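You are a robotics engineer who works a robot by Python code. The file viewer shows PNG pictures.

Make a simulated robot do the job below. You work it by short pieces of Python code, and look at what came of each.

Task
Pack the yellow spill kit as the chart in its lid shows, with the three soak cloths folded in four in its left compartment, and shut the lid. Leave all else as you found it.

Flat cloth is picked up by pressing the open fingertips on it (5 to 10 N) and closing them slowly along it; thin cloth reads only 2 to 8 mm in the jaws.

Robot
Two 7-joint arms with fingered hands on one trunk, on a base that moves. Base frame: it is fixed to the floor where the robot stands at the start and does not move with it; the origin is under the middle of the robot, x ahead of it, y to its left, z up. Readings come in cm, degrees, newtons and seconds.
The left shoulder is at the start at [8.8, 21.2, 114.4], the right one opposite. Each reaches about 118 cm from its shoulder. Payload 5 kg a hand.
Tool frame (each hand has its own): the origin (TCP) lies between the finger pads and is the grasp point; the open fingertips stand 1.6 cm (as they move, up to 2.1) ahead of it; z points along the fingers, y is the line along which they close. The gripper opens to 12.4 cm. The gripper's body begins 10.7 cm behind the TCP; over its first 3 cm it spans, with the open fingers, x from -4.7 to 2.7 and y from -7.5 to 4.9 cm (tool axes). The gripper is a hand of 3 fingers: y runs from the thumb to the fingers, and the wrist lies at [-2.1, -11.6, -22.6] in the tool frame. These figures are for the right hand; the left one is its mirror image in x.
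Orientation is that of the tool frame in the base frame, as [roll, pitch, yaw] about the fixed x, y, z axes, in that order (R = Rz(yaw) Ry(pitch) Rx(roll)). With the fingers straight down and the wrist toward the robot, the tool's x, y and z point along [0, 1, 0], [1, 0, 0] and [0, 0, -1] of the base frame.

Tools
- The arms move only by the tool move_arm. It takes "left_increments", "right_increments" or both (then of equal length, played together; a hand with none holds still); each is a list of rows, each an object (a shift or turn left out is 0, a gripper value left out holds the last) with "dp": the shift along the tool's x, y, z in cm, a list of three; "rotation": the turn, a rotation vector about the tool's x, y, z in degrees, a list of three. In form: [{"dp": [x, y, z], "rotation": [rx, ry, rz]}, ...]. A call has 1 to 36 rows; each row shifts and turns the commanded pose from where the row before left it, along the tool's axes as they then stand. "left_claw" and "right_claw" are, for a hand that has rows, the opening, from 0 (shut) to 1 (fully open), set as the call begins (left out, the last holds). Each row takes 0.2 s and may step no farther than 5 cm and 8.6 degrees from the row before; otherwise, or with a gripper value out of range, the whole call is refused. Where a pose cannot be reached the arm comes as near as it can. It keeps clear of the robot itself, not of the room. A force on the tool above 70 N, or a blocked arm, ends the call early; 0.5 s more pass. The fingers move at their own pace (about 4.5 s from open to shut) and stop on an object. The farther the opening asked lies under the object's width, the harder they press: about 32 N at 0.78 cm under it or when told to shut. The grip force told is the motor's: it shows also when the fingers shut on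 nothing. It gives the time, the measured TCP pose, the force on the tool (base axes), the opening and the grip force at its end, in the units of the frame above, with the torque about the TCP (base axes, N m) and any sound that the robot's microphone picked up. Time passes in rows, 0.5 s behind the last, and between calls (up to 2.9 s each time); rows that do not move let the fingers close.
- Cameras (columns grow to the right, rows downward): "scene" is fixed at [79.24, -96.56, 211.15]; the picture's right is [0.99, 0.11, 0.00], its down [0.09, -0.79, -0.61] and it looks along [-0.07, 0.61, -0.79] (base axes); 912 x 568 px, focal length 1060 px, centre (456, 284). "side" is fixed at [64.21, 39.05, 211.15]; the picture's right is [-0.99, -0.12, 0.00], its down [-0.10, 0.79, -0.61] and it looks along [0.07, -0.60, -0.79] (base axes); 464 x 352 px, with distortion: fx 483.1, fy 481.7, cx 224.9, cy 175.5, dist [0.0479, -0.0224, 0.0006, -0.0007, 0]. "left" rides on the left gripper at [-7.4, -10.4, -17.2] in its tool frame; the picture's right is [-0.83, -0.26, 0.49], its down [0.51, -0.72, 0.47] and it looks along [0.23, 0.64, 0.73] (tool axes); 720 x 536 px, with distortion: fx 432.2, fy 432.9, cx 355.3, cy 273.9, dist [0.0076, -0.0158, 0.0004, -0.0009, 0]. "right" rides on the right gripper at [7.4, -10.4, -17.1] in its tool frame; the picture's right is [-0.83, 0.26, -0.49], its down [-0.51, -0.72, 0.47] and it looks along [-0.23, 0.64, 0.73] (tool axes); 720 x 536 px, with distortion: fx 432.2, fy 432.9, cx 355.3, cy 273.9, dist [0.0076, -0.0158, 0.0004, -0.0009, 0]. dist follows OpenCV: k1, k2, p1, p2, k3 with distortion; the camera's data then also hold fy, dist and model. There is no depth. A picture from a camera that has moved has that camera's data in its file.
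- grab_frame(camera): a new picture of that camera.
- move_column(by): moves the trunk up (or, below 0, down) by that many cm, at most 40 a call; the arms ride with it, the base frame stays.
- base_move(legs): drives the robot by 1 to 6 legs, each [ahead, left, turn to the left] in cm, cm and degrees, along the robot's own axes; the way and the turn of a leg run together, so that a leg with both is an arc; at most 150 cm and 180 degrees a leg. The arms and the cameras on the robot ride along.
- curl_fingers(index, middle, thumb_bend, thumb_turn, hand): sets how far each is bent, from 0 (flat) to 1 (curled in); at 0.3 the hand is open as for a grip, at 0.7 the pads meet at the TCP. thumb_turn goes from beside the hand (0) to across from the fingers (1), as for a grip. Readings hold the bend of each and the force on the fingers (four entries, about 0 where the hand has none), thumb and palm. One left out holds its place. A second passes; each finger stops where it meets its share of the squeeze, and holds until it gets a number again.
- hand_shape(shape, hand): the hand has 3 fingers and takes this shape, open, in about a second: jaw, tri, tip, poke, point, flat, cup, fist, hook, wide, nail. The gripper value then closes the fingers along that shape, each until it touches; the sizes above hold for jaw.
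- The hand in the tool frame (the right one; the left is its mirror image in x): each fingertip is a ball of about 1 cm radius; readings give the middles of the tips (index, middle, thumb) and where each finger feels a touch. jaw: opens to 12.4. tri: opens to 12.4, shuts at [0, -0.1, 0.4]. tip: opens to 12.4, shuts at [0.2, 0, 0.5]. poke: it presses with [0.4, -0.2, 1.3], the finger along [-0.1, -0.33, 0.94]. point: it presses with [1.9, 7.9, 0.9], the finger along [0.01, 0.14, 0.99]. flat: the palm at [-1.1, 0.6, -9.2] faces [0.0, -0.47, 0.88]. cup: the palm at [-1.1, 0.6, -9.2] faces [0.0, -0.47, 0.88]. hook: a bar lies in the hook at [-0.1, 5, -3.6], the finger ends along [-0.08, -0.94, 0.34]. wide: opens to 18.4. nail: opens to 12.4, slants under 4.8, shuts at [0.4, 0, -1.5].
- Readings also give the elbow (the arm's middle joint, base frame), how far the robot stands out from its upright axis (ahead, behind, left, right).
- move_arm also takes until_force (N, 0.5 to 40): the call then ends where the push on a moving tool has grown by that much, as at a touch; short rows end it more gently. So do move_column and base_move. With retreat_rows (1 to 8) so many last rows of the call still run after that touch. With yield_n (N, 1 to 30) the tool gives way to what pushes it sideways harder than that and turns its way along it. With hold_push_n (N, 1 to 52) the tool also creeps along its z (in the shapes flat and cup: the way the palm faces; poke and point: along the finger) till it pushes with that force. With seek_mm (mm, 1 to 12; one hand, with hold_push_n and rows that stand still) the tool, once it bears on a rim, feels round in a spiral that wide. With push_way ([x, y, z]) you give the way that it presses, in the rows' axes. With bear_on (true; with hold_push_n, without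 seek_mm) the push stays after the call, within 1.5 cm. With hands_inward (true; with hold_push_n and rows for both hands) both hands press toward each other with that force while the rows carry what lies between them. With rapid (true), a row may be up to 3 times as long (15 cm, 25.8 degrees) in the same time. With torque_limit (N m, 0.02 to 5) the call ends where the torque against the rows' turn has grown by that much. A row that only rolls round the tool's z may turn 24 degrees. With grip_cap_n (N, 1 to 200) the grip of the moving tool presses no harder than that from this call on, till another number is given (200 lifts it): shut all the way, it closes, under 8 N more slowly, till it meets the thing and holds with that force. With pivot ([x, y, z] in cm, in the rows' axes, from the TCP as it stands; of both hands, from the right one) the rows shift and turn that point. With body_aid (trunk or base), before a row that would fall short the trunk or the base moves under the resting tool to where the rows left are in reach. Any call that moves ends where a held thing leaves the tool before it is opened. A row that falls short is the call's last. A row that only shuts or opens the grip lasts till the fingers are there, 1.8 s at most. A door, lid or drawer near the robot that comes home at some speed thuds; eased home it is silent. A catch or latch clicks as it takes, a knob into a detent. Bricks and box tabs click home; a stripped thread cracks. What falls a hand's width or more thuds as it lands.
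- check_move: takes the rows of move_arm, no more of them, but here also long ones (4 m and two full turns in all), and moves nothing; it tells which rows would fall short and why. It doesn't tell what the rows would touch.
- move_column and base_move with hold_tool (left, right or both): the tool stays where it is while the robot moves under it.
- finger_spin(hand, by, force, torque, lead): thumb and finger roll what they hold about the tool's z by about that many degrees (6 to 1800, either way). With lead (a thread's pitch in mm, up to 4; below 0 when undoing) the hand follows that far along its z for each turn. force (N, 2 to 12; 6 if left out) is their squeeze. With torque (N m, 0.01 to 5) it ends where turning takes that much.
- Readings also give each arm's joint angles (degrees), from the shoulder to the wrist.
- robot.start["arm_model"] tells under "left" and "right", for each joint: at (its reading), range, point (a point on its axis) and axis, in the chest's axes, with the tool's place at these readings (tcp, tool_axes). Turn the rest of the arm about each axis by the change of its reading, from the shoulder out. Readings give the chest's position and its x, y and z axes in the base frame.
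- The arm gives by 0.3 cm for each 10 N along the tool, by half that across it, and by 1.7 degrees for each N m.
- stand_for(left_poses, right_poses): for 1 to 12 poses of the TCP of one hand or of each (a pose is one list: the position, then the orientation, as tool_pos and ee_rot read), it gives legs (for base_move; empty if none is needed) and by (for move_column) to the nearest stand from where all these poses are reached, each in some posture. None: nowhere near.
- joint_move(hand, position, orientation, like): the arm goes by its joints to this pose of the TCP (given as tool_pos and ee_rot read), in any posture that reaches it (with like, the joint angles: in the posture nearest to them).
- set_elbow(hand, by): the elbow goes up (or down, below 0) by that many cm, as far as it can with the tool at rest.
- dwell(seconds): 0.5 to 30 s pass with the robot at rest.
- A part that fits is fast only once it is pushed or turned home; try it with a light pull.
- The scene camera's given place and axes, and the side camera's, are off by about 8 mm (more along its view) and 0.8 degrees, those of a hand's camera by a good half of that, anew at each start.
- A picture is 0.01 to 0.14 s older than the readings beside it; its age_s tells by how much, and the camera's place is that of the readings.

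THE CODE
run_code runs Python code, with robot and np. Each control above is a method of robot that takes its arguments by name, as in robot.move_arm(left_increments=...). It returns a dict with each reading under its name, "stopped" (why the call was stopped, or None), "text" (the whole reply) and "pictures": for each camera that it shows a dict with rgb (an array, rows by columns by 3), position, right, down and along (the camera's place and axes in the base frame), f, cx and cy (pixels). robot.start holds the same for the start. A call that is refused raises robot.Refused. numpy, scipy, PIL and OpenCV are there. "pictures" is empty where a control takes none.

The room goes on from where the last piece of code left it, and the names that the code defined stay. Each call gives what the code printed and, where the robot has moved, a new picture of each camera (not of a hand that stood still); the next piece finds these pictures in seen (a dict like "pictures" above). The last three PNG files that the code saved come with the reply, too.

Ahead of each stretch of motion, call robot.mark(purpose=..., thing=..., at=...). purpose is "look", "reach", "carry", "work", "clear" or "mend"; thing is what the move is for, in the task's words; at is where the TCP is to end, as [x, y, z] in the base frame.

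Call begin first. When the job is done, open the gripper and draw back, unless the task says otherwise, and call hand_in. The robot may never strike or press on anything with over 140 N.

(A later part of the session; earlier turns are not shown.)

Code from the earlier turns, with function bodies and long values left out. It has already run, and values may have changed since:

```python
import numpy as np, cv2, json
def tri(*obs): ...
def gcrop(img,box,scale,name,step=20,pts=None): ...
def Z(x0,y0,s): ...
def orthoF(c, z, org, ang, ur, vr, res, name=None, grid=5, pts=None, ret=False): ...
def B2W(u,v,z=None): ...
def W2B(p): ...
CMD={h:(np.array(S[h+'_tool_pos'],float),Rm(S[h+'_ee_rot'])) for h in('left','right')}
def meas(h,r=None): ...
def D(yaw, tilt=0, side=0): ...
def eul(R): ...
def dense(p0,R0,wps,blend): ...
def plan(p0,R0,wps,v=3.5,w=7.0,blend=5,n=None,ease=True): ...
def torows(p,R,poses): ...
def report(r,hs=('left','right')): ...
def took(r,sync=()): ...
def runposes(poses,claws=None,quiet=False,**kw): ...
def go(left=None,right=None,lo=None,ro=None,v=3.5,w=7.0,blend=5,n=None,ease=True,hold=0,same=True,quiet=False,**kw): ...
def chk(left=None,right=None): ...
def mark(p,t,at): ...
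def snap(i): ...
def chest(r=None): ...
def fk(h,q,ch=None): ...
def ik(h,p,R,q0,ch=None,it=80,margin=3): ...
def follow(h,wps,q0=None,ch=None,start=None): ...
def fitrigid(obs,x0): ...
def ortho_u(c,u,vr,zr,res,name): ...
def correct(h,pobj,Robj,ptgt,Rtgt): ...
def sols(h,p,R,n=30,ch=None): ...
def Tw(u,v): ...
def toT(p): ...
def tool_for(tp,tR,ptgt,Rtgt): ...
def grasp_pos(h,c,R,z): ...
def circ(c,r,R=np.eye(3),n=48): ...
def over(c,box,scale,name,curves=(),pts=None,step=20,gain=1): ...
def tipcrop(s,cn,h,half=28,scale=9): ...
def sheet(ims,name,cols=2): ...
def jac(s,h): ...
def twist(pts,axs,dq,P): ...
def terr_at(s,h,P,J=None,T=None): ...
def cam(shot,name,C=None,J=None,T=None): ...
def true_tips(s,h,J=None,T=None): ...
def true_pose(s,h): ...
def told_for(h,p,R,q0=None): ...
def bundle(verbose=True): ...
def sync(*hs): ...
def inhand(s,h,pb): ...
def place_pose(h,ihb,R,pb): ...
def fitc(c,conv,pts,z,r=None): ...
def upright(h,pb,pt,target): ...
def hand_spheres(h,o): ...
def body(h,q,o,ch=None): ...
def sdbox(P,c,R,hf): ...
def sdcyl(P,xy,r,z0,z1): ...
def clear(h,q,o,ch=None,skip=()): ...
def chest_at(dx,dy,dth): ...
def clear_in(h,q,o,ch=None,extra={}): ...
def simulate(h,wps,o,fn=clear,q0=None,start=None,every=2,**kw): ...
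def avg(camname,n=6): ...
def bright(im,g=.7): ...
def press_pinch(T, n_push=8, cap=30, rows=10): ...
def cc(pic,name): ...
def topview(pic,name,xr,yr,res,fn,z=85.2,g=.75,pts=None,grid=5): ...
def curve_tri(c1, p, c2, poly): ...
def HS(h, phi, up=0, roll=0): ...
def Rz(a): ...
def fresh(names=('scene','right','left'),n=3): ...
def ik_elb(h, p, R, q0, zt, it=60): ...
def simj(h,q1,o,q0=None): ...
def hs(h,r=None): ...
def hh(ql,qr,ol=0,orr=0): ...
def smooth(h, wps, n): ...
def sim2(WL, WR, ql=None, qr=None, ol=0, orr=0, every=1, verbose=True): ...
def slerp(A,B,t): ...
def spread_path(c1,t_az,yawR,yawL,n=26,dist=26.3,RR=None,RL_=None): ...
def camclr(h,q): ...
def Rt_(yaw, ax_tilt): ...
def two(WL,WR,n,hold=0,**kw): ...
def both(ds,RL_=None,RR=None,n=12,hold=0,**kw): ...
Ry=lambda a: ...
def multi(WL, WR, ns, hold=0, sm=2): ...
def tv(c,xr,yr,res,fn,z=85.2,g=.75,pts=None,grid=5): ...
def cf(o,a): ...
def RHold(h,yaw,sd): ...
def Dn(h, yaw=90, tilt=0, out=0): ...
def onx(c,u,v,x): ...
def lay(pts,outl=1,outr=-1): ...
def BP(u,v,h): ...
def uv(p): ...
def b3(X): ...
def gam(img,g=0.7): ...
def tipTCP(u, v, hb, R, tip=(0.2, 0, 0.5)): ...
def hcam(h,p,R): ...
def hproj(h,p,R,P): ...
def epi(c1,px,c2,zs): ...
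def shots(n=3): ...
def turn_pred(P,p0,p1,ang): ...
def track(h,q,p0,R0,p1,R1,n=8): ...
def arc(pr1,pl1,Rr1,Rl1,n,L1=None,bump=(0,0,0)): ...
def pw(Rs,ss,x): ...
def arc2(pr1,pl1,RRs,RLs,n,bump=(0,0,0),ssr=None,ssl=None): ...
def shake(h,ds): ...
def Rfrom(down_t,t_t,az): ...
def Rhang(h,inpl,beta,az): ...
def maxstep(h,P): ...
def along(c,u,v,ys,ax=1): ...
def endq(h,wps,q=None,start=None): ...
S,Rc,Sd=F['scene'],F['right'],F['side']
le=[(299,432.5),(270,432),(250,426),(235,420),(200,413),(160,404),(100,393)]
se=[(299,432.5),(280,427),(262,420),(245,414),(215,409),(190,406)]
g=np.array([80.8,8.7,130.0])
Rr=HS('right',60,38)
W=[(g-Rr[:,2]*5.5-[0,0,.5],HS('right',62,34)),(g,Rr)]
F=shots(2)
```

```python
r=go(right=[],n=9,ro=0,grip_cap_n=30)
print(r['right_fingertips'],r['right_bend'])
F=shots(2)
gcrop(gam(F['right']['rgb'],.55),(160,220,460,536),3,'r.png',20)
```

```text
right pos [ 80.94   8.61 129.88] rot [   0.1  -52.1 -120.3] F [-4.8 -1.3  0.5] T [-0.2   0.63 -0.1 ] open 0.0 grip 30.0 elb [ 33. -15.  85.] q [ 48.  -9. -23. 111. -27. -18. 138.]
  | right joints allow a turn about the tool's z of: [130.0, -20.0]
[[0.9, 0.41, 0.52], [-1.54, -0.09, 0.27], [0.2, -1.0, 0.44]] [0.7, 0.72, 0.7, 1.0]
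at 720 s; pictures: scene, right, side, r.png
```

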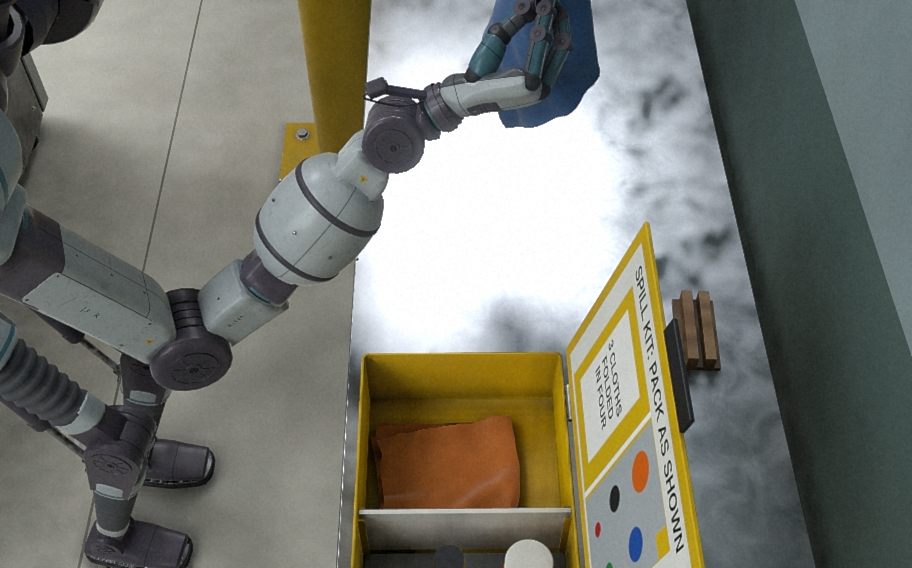

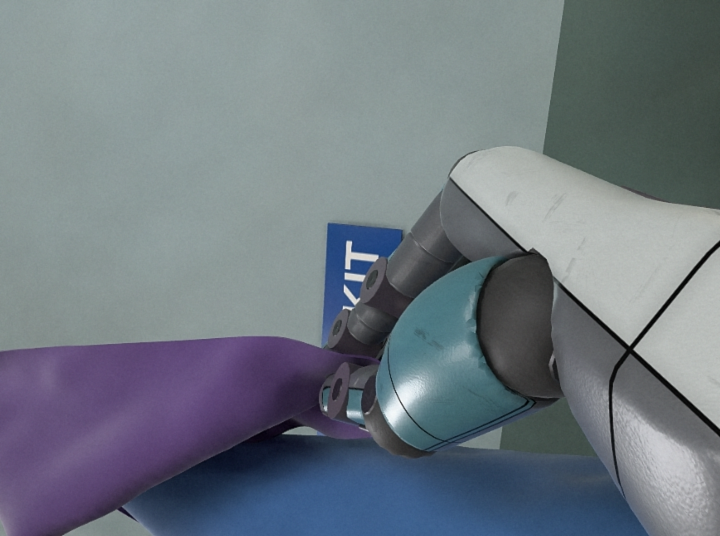

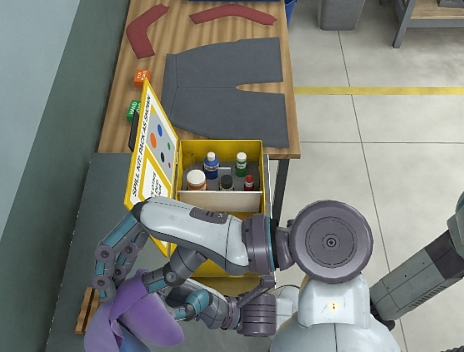

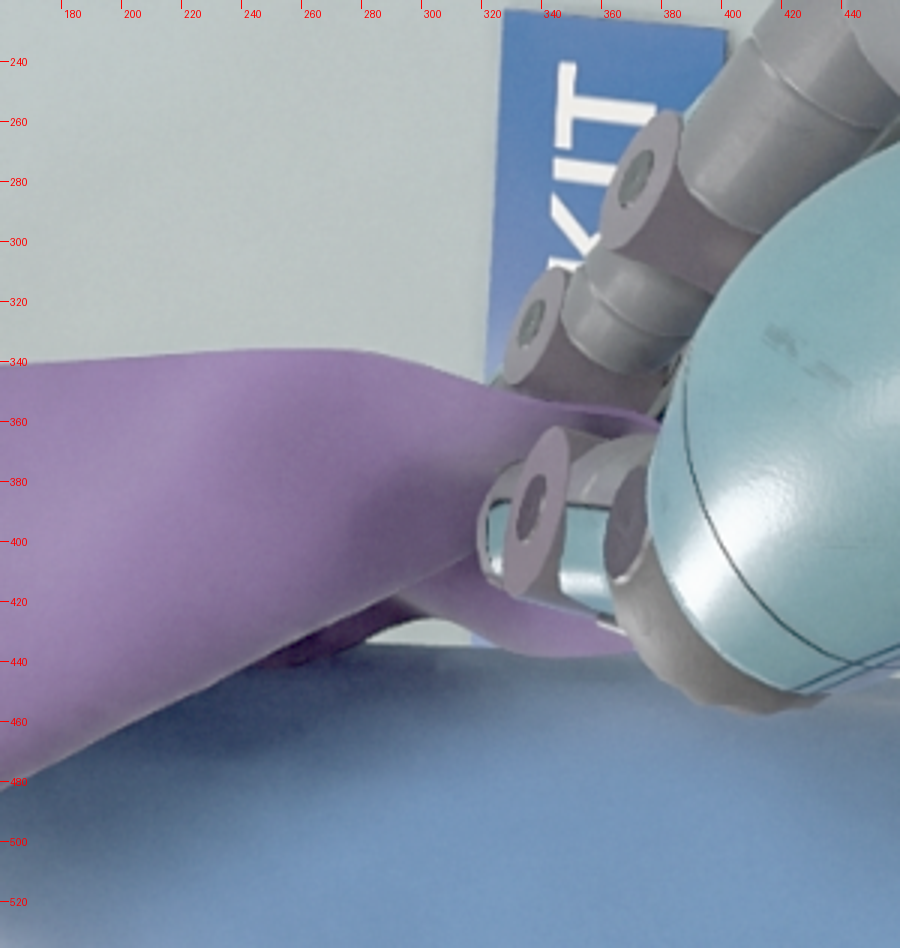

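```python
hpR=np.array([84,3,150.]);RRh=Rhang('right',50,22,-48);fa=np.radians(132)
pl1=hpR+30.6*np.array([np.sin(np.radians(17))*np.cos(fa),np.sin(np.radians(17))*np.sin(fa),-np.cos(np.radians(17))]);print(pl1)
RL1=HS('left',-48,-17)
A,B=arc2(hpR,pl1,[HS('right',80,-25,-15),D(100,20),RRh],[D(92,28,0),HS('left',-60,-60,0),RL1],48,bump=(0,4,2))
d=[round(float(np.linalg.norm(a[0]-b[0])),1) for a,b in zip(A,B)];print(d[::4])
ql,qr=sim2(A,B,every=4);print(maxstep('left',A),maxstep('right',B),camclr('right',qr))
```

```text
[ 78.01   9.65 120.74]
[28.5, 28.7, 29.2, 29.9, 30.6, 30.6, 30.6, 30.6, 30.6, 30.6, 30.6, 30.6]
0 L [ 80.  16. 157.] [132.  39. -58. 106.  40. -95.  18.] [ 48.  47. 140.] R [ 81.   9. 130.] [ 50.  -5. -25. 112. -25. -21. 138.] [ 34. -17.  85.] hh 25.1
4 L [ 79.  17. 157.] [131.  39. -55. 106.  42. -96.  22.] [ 48.  47. 140.] R [ 81.   8. 130.] [ 57.   8. -31. 114. -14. -28. 136.] [ 39. -28.  88.] hh 25.3
8 L [ 79.  19. 157.] [129.  41. -52. 105.  45. -98.  27.] [ 47.  49. 139.] R [ 82.   7. 131.] [ 68.  22. -38. 115.   0. -33. 132.] [ 44. -39.  96.] hh 25.6
12 L [ 77.  22. 155.] [126.  45. -48. 107.  50. -98.  33.] [ 46.  51. 137.] R [ 84.   5. 132.] [ 85.  36. -50. 113.  21. -33. 124.] [ 47. -49. 109.] hh 26.2
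16 L [ 76.  25. 152.] [121.  50. -43. 109.  55. -98.  41.] [ 44.  54. 133.] R [ 85.   2. 134.] [108.  44. -69. 107.  52. -32. 103.] [ 48. -54. 124.] hh 26.9
20 L [ 75.  27. 147.] [ 115.   53.  -40.  112.   58. -100.   53.] [ 41.  56. 130.] R [ 87.   0. 138.] [123.  42. -76. 101.  68. -44.  82.] [ 48. -53. 134.] hh 26.3
24 L [ 74.  27. 140.] [ 108.   56.  -38.  116.   61. -100.   67.] [ 40.  58. 126.] R [ 87.  -1. 142.] [134.  37. -80.  95.  72. -58.  69.] [ 49. -49. 141.] hh 21.3
28 L [ 74.  24. 134.] [101.  56. -37. 118.  63. -99.  82.] [ 40.  58. 123.] R [ 87.  -1. 146.] [143.  30. -85.  89.  72. -70.  58.] [ 49. -44. 148.] hh 16.0
32 L [ 75.  20. 128.] [ 91.  56. -35. 124.  57. -90.  96.] [ 38.  58. 118.] R [ 87.   0. 149.] [147.  26. -88.  89.  68. -74.  50.] [ 49. -41. 151.] hh 14.5
36 L [ 76.  16. 125.] [ 82.  55. -35. 129.  45. -82. 108.] [ 37.  57. 114.] R [ 86.   1. 150.] [150.  24. -91.  91.  64. -75.  44.] [ 48. -39. 153.] hh 14.6
40 L [ 77.  13. 122.] [ 75.  52. -36. 132.  32. -77. 118.] [ 37.  55. 109.] R [ 85.   2. 150.] [152.  23. -93.  94.  60. -74.  40.] [ 47. -39. 154.] hh 14.6
44 L [ 78.  11. 121.] [ 70.  49. -36. 133.  22. -73. 125.] [ 37.  54. 106.] R [ 84.   3. 150.] [153.  22. -95.  96.  56. -74.  36.] [ 47. -38. 155.] hh 14.6
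47 L [ 78.  10. 121.] [ 67.  46. -36. 133.  15. -71. 129.] [ 36.  52. 103.] R [ 84.   3. 150.] [154.  22. -96.  98.  53. -74.  34.] [ 47. -38. 155.] hh 14.6
{'Rbox': (5.0, 5), 'ikL': (-0.0, 0), 'ikR': (-0.0, 0)}
(np.float64(1.77), np.float64(3.72)) (np.float64(1.16), np.float64(5.13)) 8.2
at 720 s; pictures: none, as the robot has not moved
```

```python
hpR=np.array([86,3,152.]);RRh=Rhang('right',50,28,-52);fa=np.radians(126)
pl1=hpR+30.6*np.array([np.sin(np.radians(17))*np.cos(fa),np.sin(np.radians(17))*np.sin(fa),-np.cos(np.radians(17))]);print(pl1)
RL1=HS('left',-54,-17)
A,B=arc2(hpR,pl1,[HS('right',80,-25,-15),D(100,20),RRh],[D(90,30,0),HS('left',-66,-60,0),RL1],36,bump=(2,2,2))
ql,qr=sim2(A,B,every=12);print(maxstep('left',A),maxstep('right',B),camclr('right',qr))
mark('mend','purple soak cloth',hpR)
r=runposes({'left':A,'right':B})
F=shots(2);F=shots(2)
```

```text
[ 80.74  10.24 122.74]
0 L [ 80.  16. 157.] [131.  39. -58. 106.  40. -95.  18.] [ 48.  47. 140.] R [ 81.   8. 130.] [ 50.  -4. -25. 112. -24. -21. 138.] [ 35. -18.  85.] hh 25.1
12 L [ 79.  24. 152.] [120.  48. -44. 107.  53. -94.  40.] [ 45.  53. 133.] R [ 87.   0. 135.] [114.  45. -75. 104.  60. -29.  97.] [ 47. -55. 128.] hh 26.9
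24 L [ 79.  19. 130.] [ 91.  53. -35. 117.  59. -86.  88.] [ 40.  56. 118.] R [ 89.  -1. 150.] [150.  25. -92.  85.  70. -71.  48.] [ 48. -40. 153.] hh 15.2
35 L [ 81.  10. 123.] [ 67.  45. -31. 127.  25. -64. 120.] [ 37.  52. 103.] R [ 86.   3. 152.] [ 157.   20. -101.   95.   50.  -72.   42.] [ 46. -36. 157.] hh 13.6
{'Rbox': (4.9, 4), 'ikL': (-0.0, 0), 'ikR': (-0.0, 0)}
(np.float64(2.23), np.float64(4.89)) (np.float64(1.7), np.float64(6.84)) 8.8
left pos [ 80.54  10.3  122.8 ] rot [-179.3   72.8  126.4] F [0.5 0.7 1.5] T [-0.08 -0.06 -0.22] open 0.0 grip 29.7 elb [ 37.  53. 104.] q [ 68.  47. -32. 128.  26. -63. 121.]
right pos [ 86.1    2.96 151.86] rot [140.3  42.3  98.7] F [-2.6  0.  -2.6] T [ 0.08 -0.09  0.09] open 0.0 grip 29.5 elb [ 47. -37. 155.] q [153.  21. -97.  95.  48. -75.  40.]
  | left joints allow a turn about the tool's z of: [360.0, -90.0] | right joints allow a turn about the tool's z of: [150.0, -190.0]
at 728 s; pictures: scene, right, left, side
```

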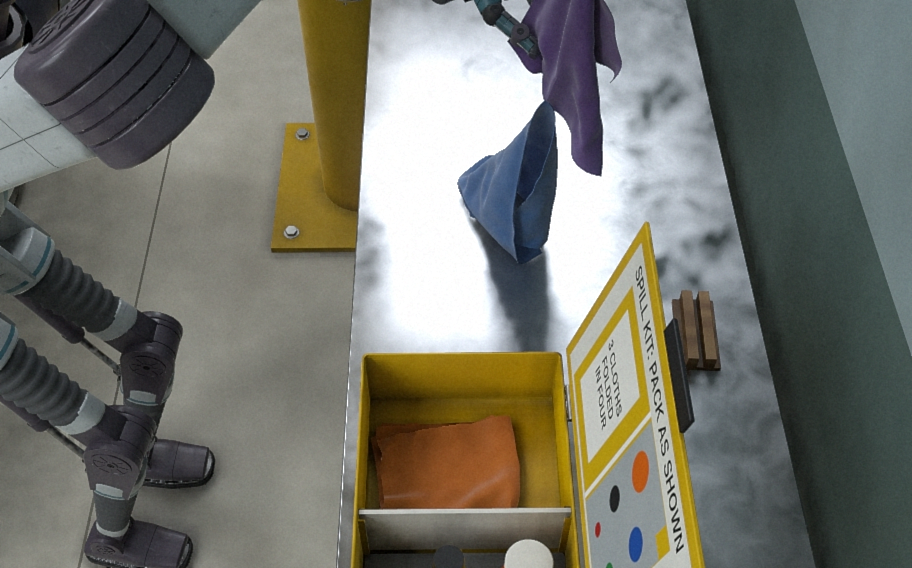

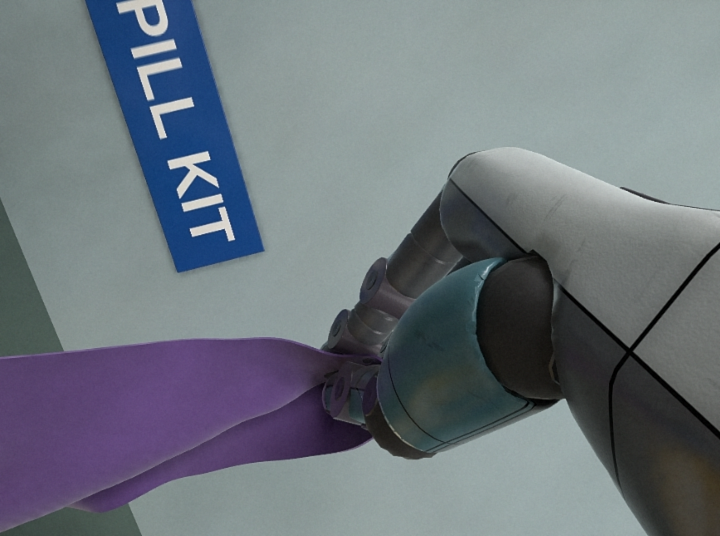

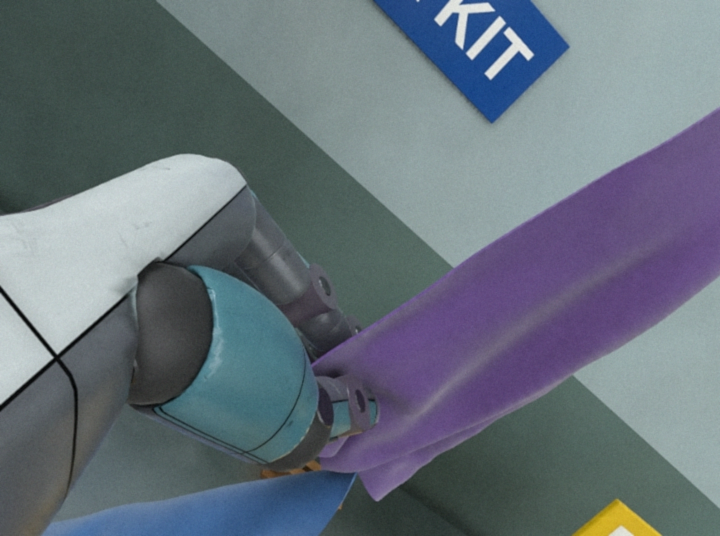

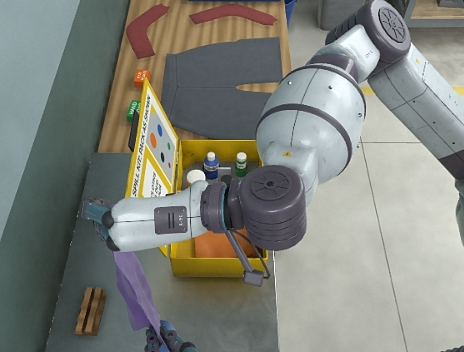

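```python
r=go(left=[],n=7,lo=3.6)
F=shots(2);F=shots(2)
gcrop(gam(F['scene']['rgb'],.6),(460,0,660,200),4.5,'s.png',10)
gcrop(gam(F['side']['rgb'],.55),(80,230,220,352),7,'d.png',10)
```

```text
left pos [ 80.56  10.29 122.73] rot [-179.3   72.8  126.4] F [ 0.   1.3 -0.9] T [-0.1  -0.12 -0.23] open 3.67 grip 0.1 elb [ 37.  53. 104.] q [ 68.  47. -32. 128.  26. -63. 121.]
  | left joints allow a turn about the tool's z of: [360.0, -90.0]
at 732 s; pictures: scene, left, side, s.png, d.png
```

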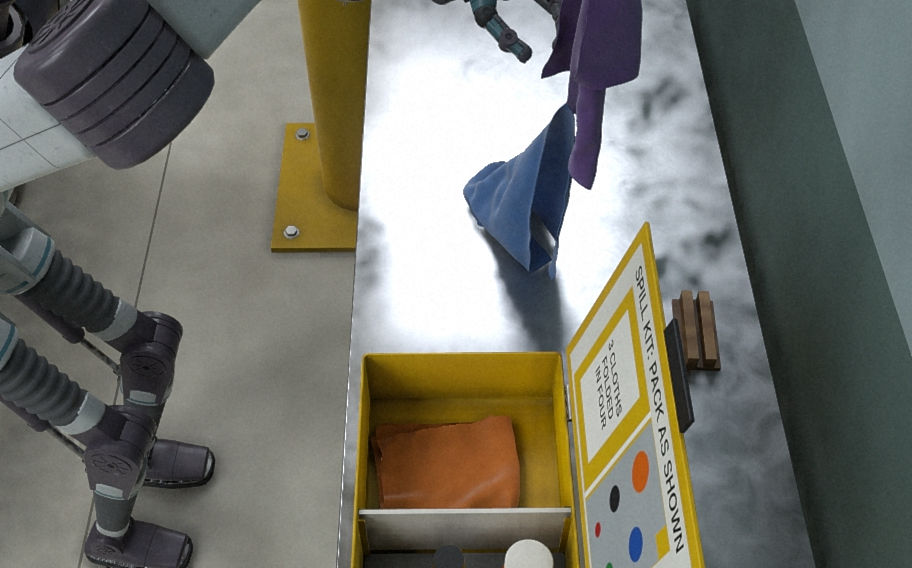

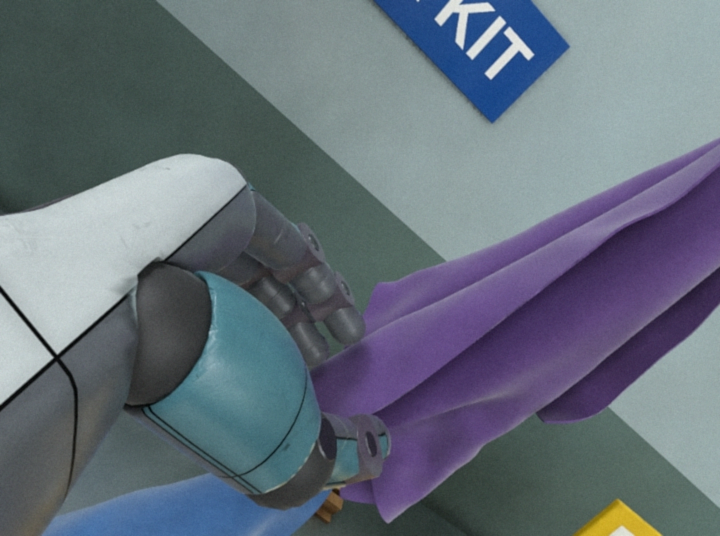

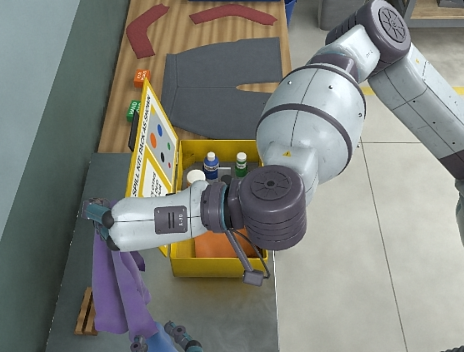

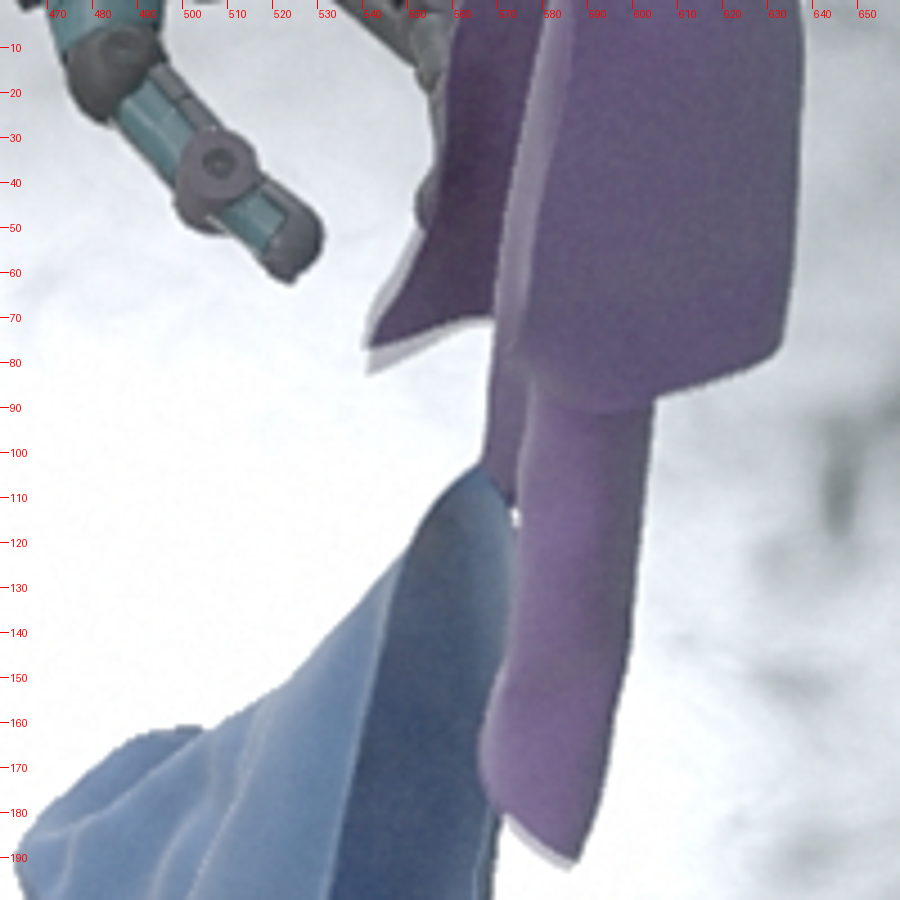

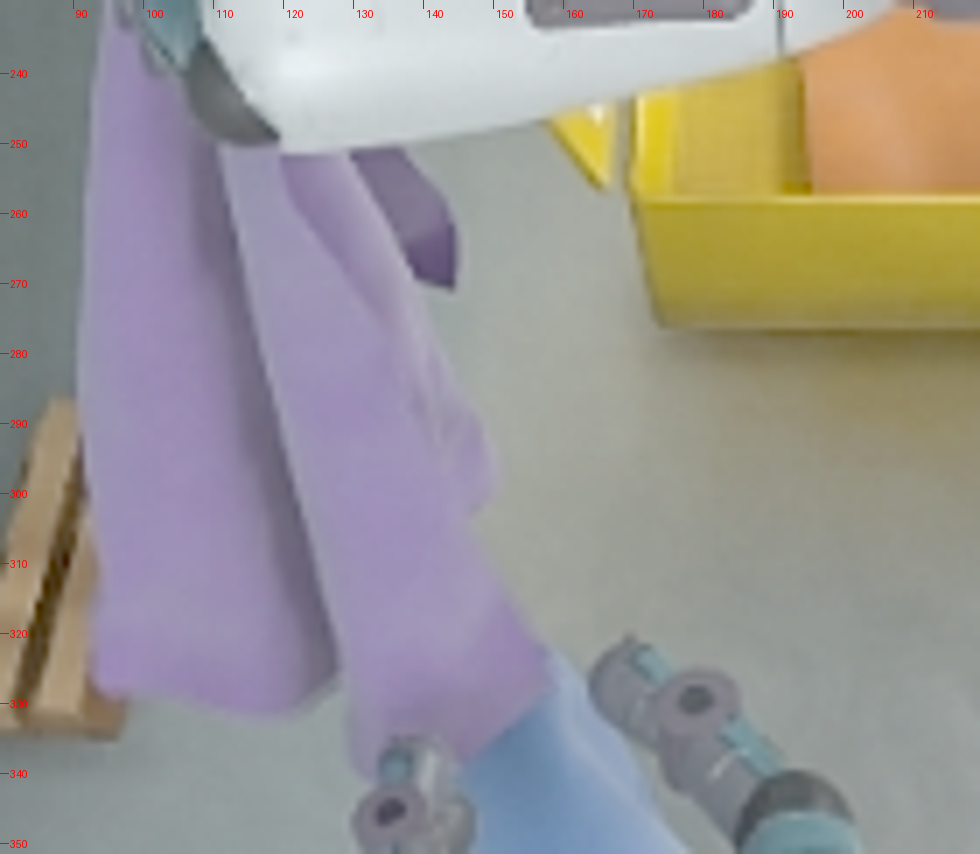

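```python
Rl=HS('left',-40,-17);p=CMD['left'][0]+[-4.5,3.5,1]
print(endq('left',[(p,Rl)])[:3])
mark('clear','purple soak cloth',p)
r=go(left=[(p,Rl)],lo=4.6,v=1.6,w=3.5,hold=5)
F=shots(2);F=shots(2);F=shots(2)
gcrop(gam(F['scene']['rgb'],.6),(460,0,660,200),4.5,'s.png',10)
gcrop(gam(F['side']['rgb'],.55),(80,230,220,352),7,'d.png',10)
gcrop(gam(F['left']['rgb'],.55),(280,150,720,536),2.2,'l.png',20)
```

```text
(array([ 66.2 ,  46.17, -31.01, 136.75,  13.52, -81.28, 129.98]), np.float64(0.0), np.float64(10.5))
left pos [ 76.04  13.85 123.74] rot [-179.7   73.1  139.9] F [-0.3  1.3 -0.5] T [-0.05 -0.09 -0.23] open 4.51 grip 0.0 elb [ 36.  53. 103.] q [ 66.  47. -31. 137.  14. -81. 130.]
  | left joints allow a turn about the tool's z of: [360.0, -60.0]
at 736 s; pictures: scene, left, side, s.png, d.png, l.png
```

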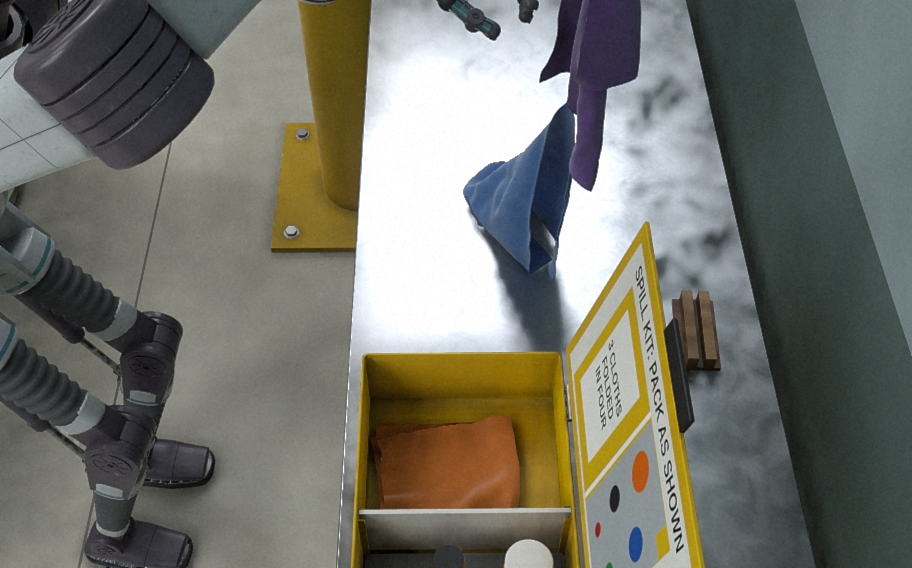

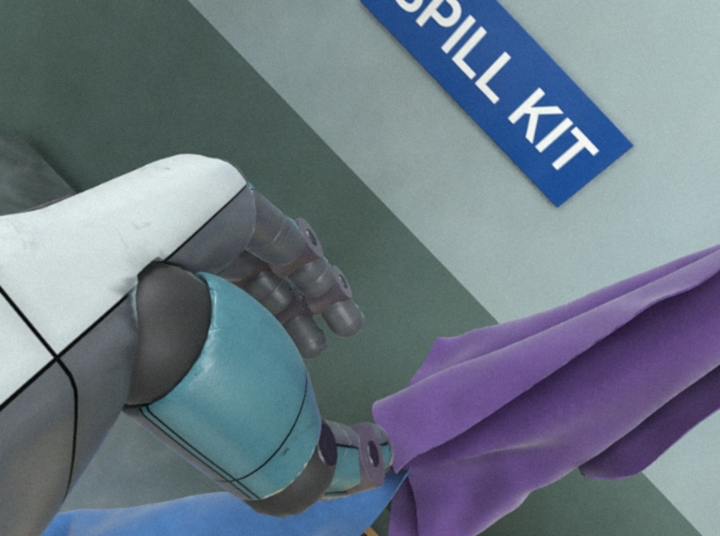

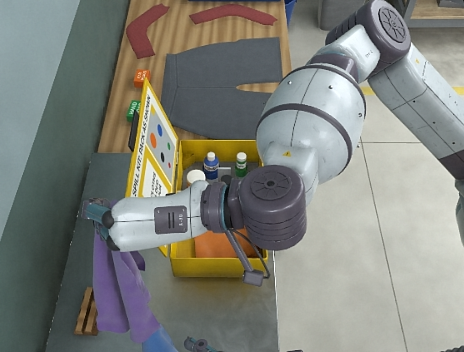

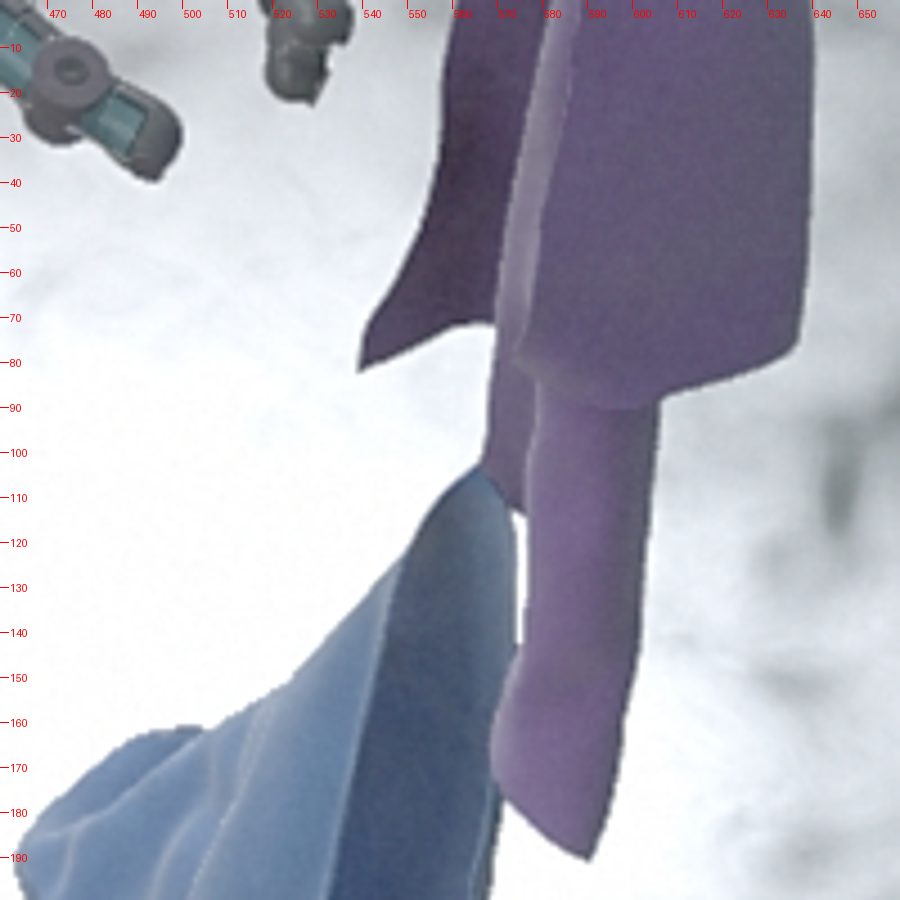

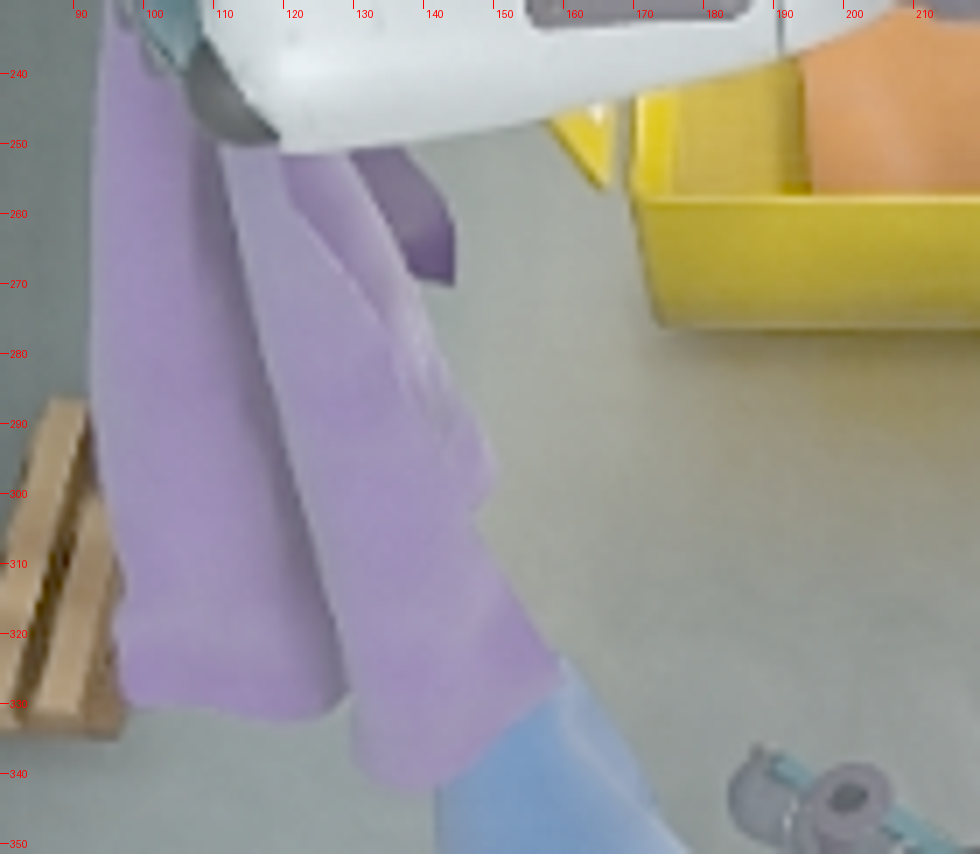

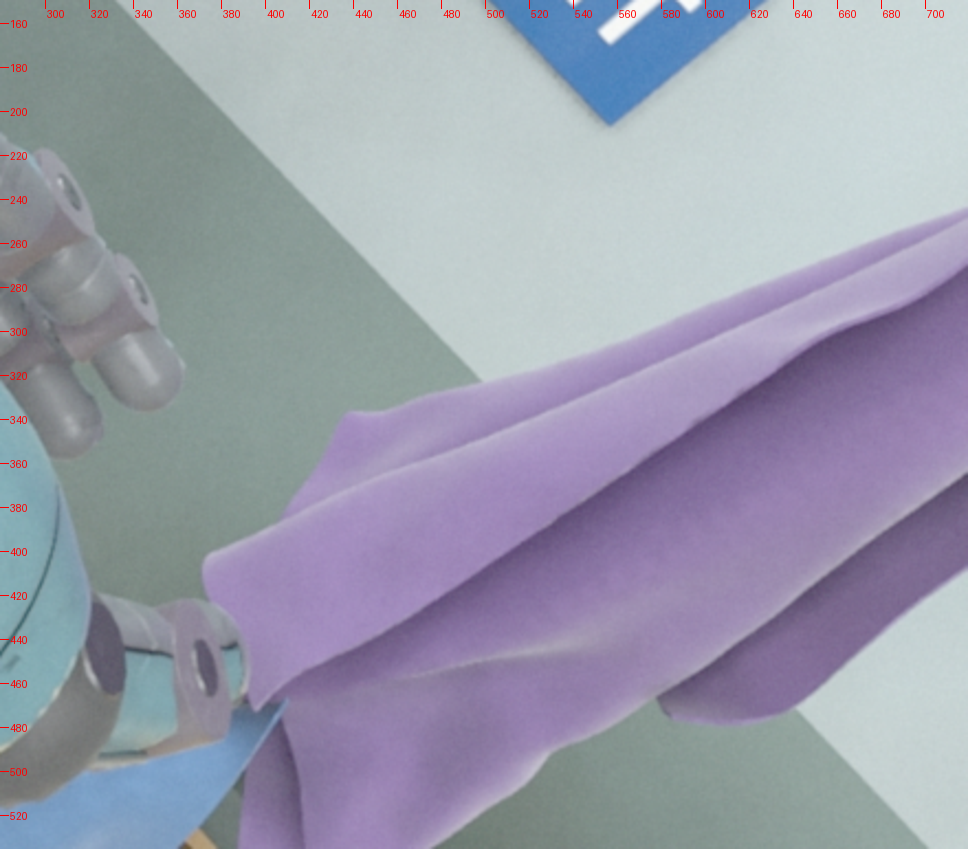

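```python
S,Lc,Sd=F['scene'],F['left'],F['side']
print('A',tri((S,539,82),(Lc,395,473)),tri((S,539,82),(Sd,160,327)),tri((Lc,395,473),(Sd,160,327)))
print('fold',tri((Lc,373,403),(Sd,132,340)),'J',tri((S,566,102),(Lc,409,468)))
le=[(395,473),(392,452),(380,428),(372,412),(374,402)]
for p in((145,337),(152,332),(138,342)): print('short',p,curve_tri(Sd,p,Lc,le))
ue=[(395,473),(410,458),(470,425),(540,382),(620,328)]
for p in((541,71),(548,60),(555,45),(558,20)): print('long',p,curve_tri(S,p,Lc,ue))
print('Q',tri((Lc,437,337),(Sd,97,329)))
```

```text
A (array([ 80.44,   6.92, 119.09]), [0.1, 0.1]) (array([ 80.56,   7.17, 118.97]), [0.05, 0.05]) (array([ 80.62,   6.94, 118.81]), [0.17, 0.17])
fold (array([ 85.7 ,   9.82, 117.49]), [0.08, 0.08]) J (array([ 84.08,   5.28, 117.45]), [0.12, 0.12])
short (145, 337) (array([ 83.16,   9.22, 118.46]), 0.01)
short (152, 332) (array([ 81.93,   8.3 , 118.97]), 0.01)
short (138, 342) (array([ 84.25,  10.26, 118.57]), 0.05)
long (541, 71) (array([ 80.63,   7.05, 120.89]), 0.02)
long (548, 60) (array([ 81.39,   6.61, 123.15]), 0.0)
long (555, 45) (array([ 82.08,   6.25, 125.9 ]), 0.02)
long (558, 20) (array([ 82.15,   6.23, 129.74]), 0.04)
Q (array([ 91.48,   9.93, 122.33]), [0.03, 0.03])
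at 736 s; pictures: none, as the robot has not moved
```

```python
for b,az,pos in((-3,-58,[85,3,150.]),(-3,-50,[85,3,150.]),(5,-60,[85,3,150.])):
    print(endq('right',[(np.array(pos),Rhang('right',52,b,az))])[:3])
mark('mend','purple soak cloth',[85,3,150])
r=go(right=[(np.array([85,3,150.]),Rhang('right',52,-2,-55))],w=4,hold=8)
F=shots(2);F=shots(2);F=shots(2)
gcrop(gam(F['scene']['rgb'],.6),(460,0,660,200),4.5,'s.png',10)
gcrop(gam(F['side']['rgb'],.55),(80,230,220,352),7,'d.png',10)
gcrop(gam(F['left']['rgb'],.55),(280,150,720,536),2.2,'l.png',20)
```

```text
(array([155.12,   9.41, -98.56,  76.69,  71.54, -87.92,  11.85]), np.float64(0.0), np.float64(5.8))
(array([155.  ,  12.88, -97.44,  80.7 ,  72.23, -82.36,   7.8 ]), np.float64(0.0), np.float64(5.7))
(array([155.2 ,  11.14, -98.79,  81.43,  65.94, -86.86,  21.  ]), np.float64(0.0), np.float64(6.7))
right pos [ 85.12   2.96 149.87] rot [-176.9   52.   127.1] F [-1.  -0.2 -0.2] T [ 0.1  -0.09  0.07] open 0.0 grip 30.1 elb [ 48. -29. 156.] q [153.  11. -95.  79.  68. -88.  11.]
  | right joints allow a turn about the tool's z of: [120.0, -90.0]
at 743 s; pictures: scene, right, side, s.png, d.png, l.png
```

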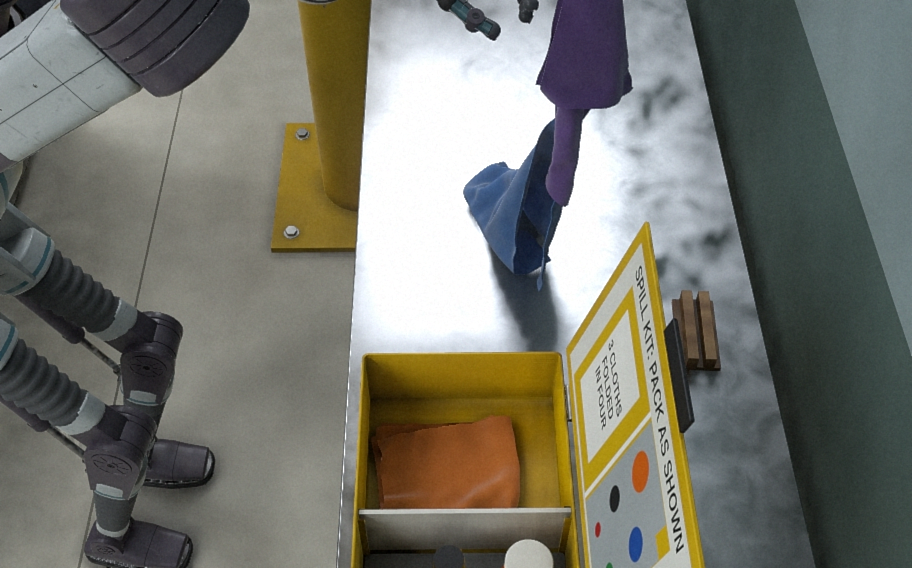

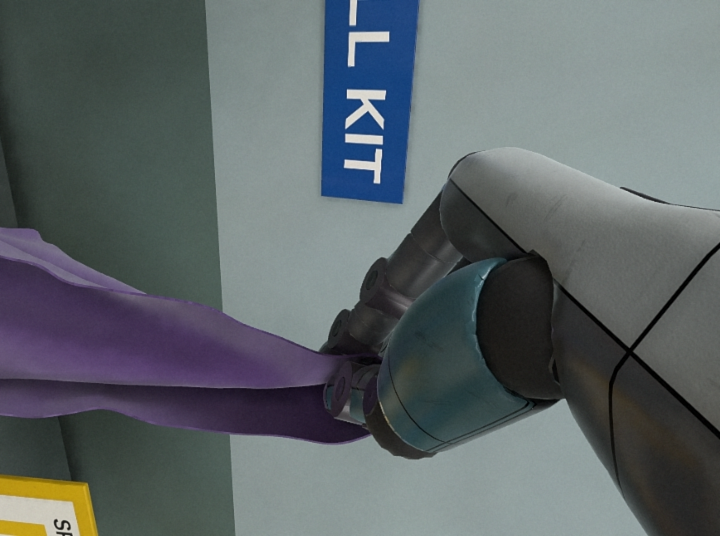

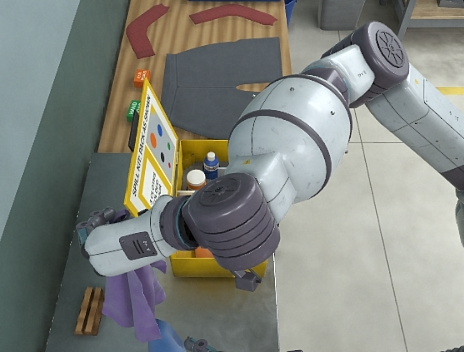

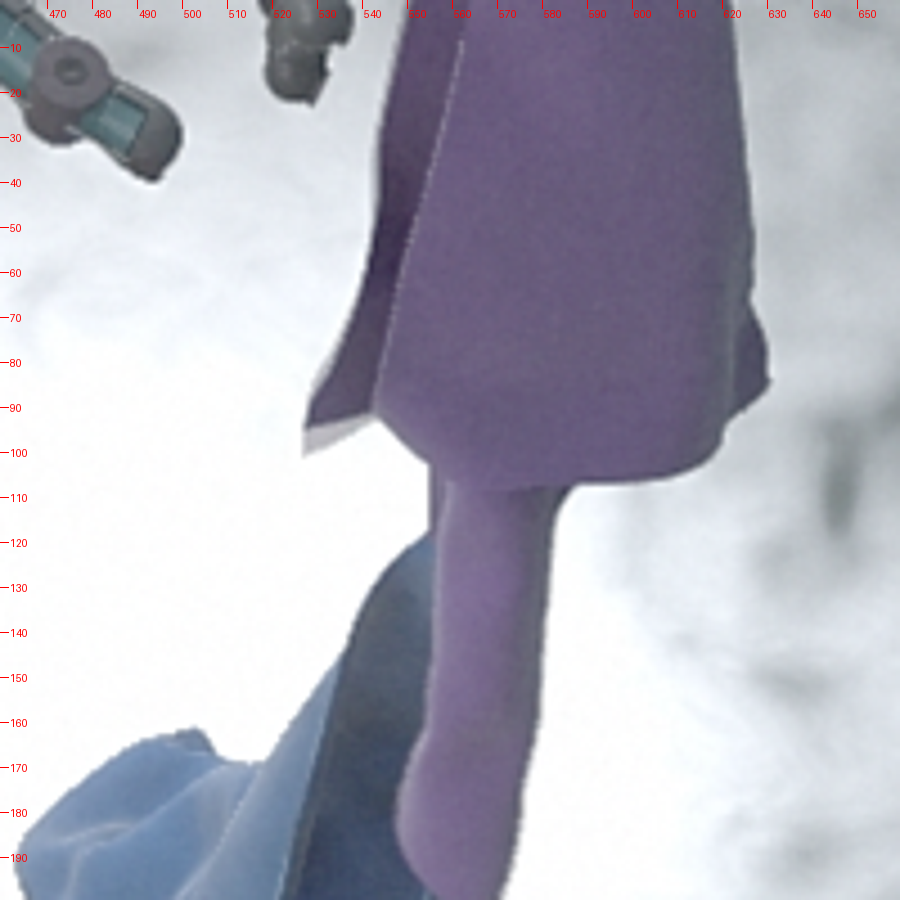

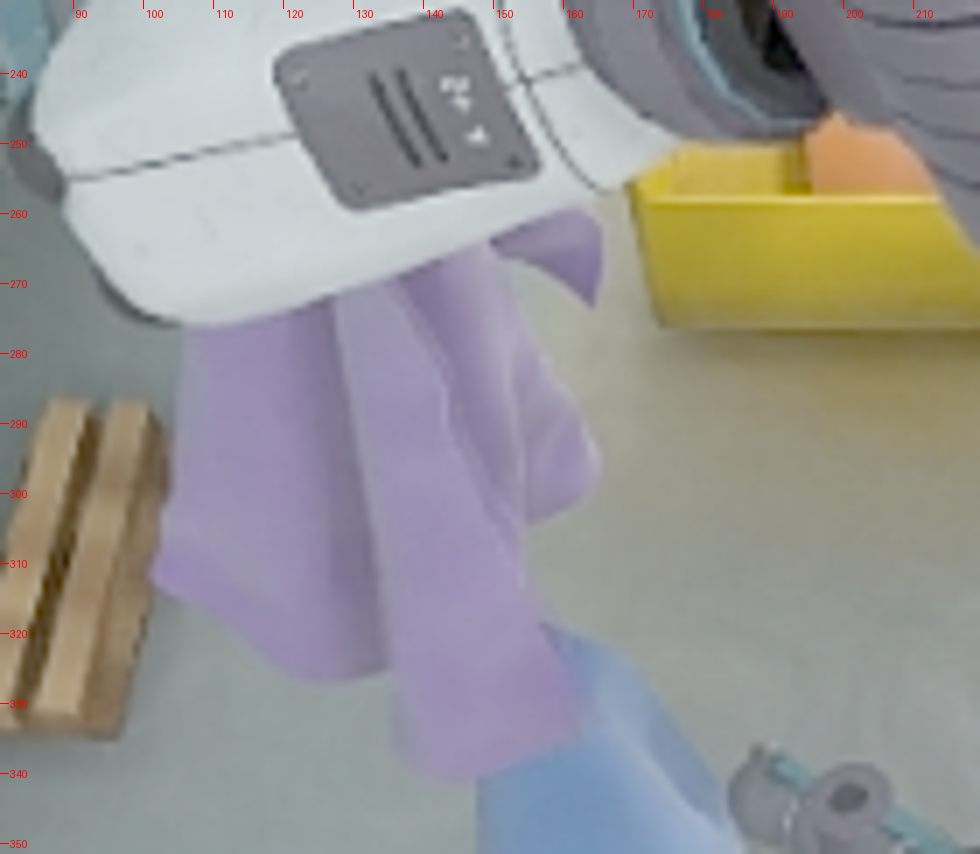

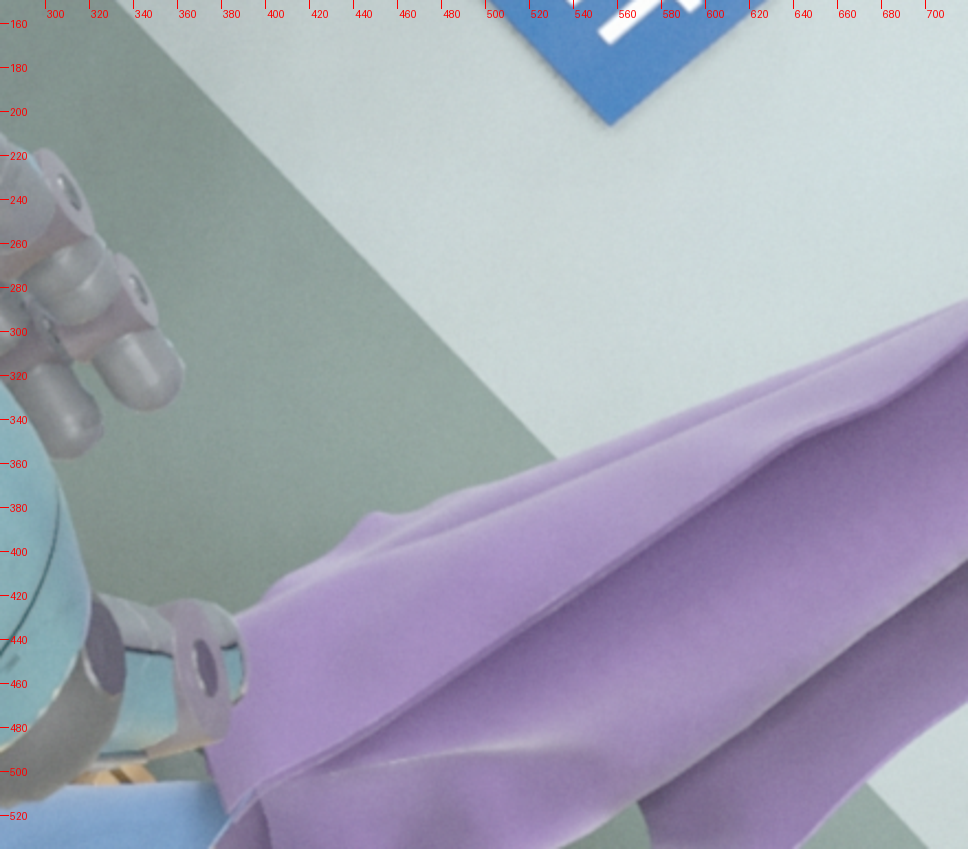

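```python
F=shots(2);F=shots(2);F=shots(2)
S,Lc,Sd=F['scene'],F['left'],F['side']
gcrop(gam(S['rgb'],.6),(500,0,640,160),6,'s.png',10)
gcrop(gam(Sd['rgb'],.55),(110,260,200,352),10,'d.png',10)
gcrop(gam(Lc['rgb'],.55),(340,360,600,536),4,'l.png',20)
```

```text
at 744 s; pictures: s.png, d.png, l.png
```

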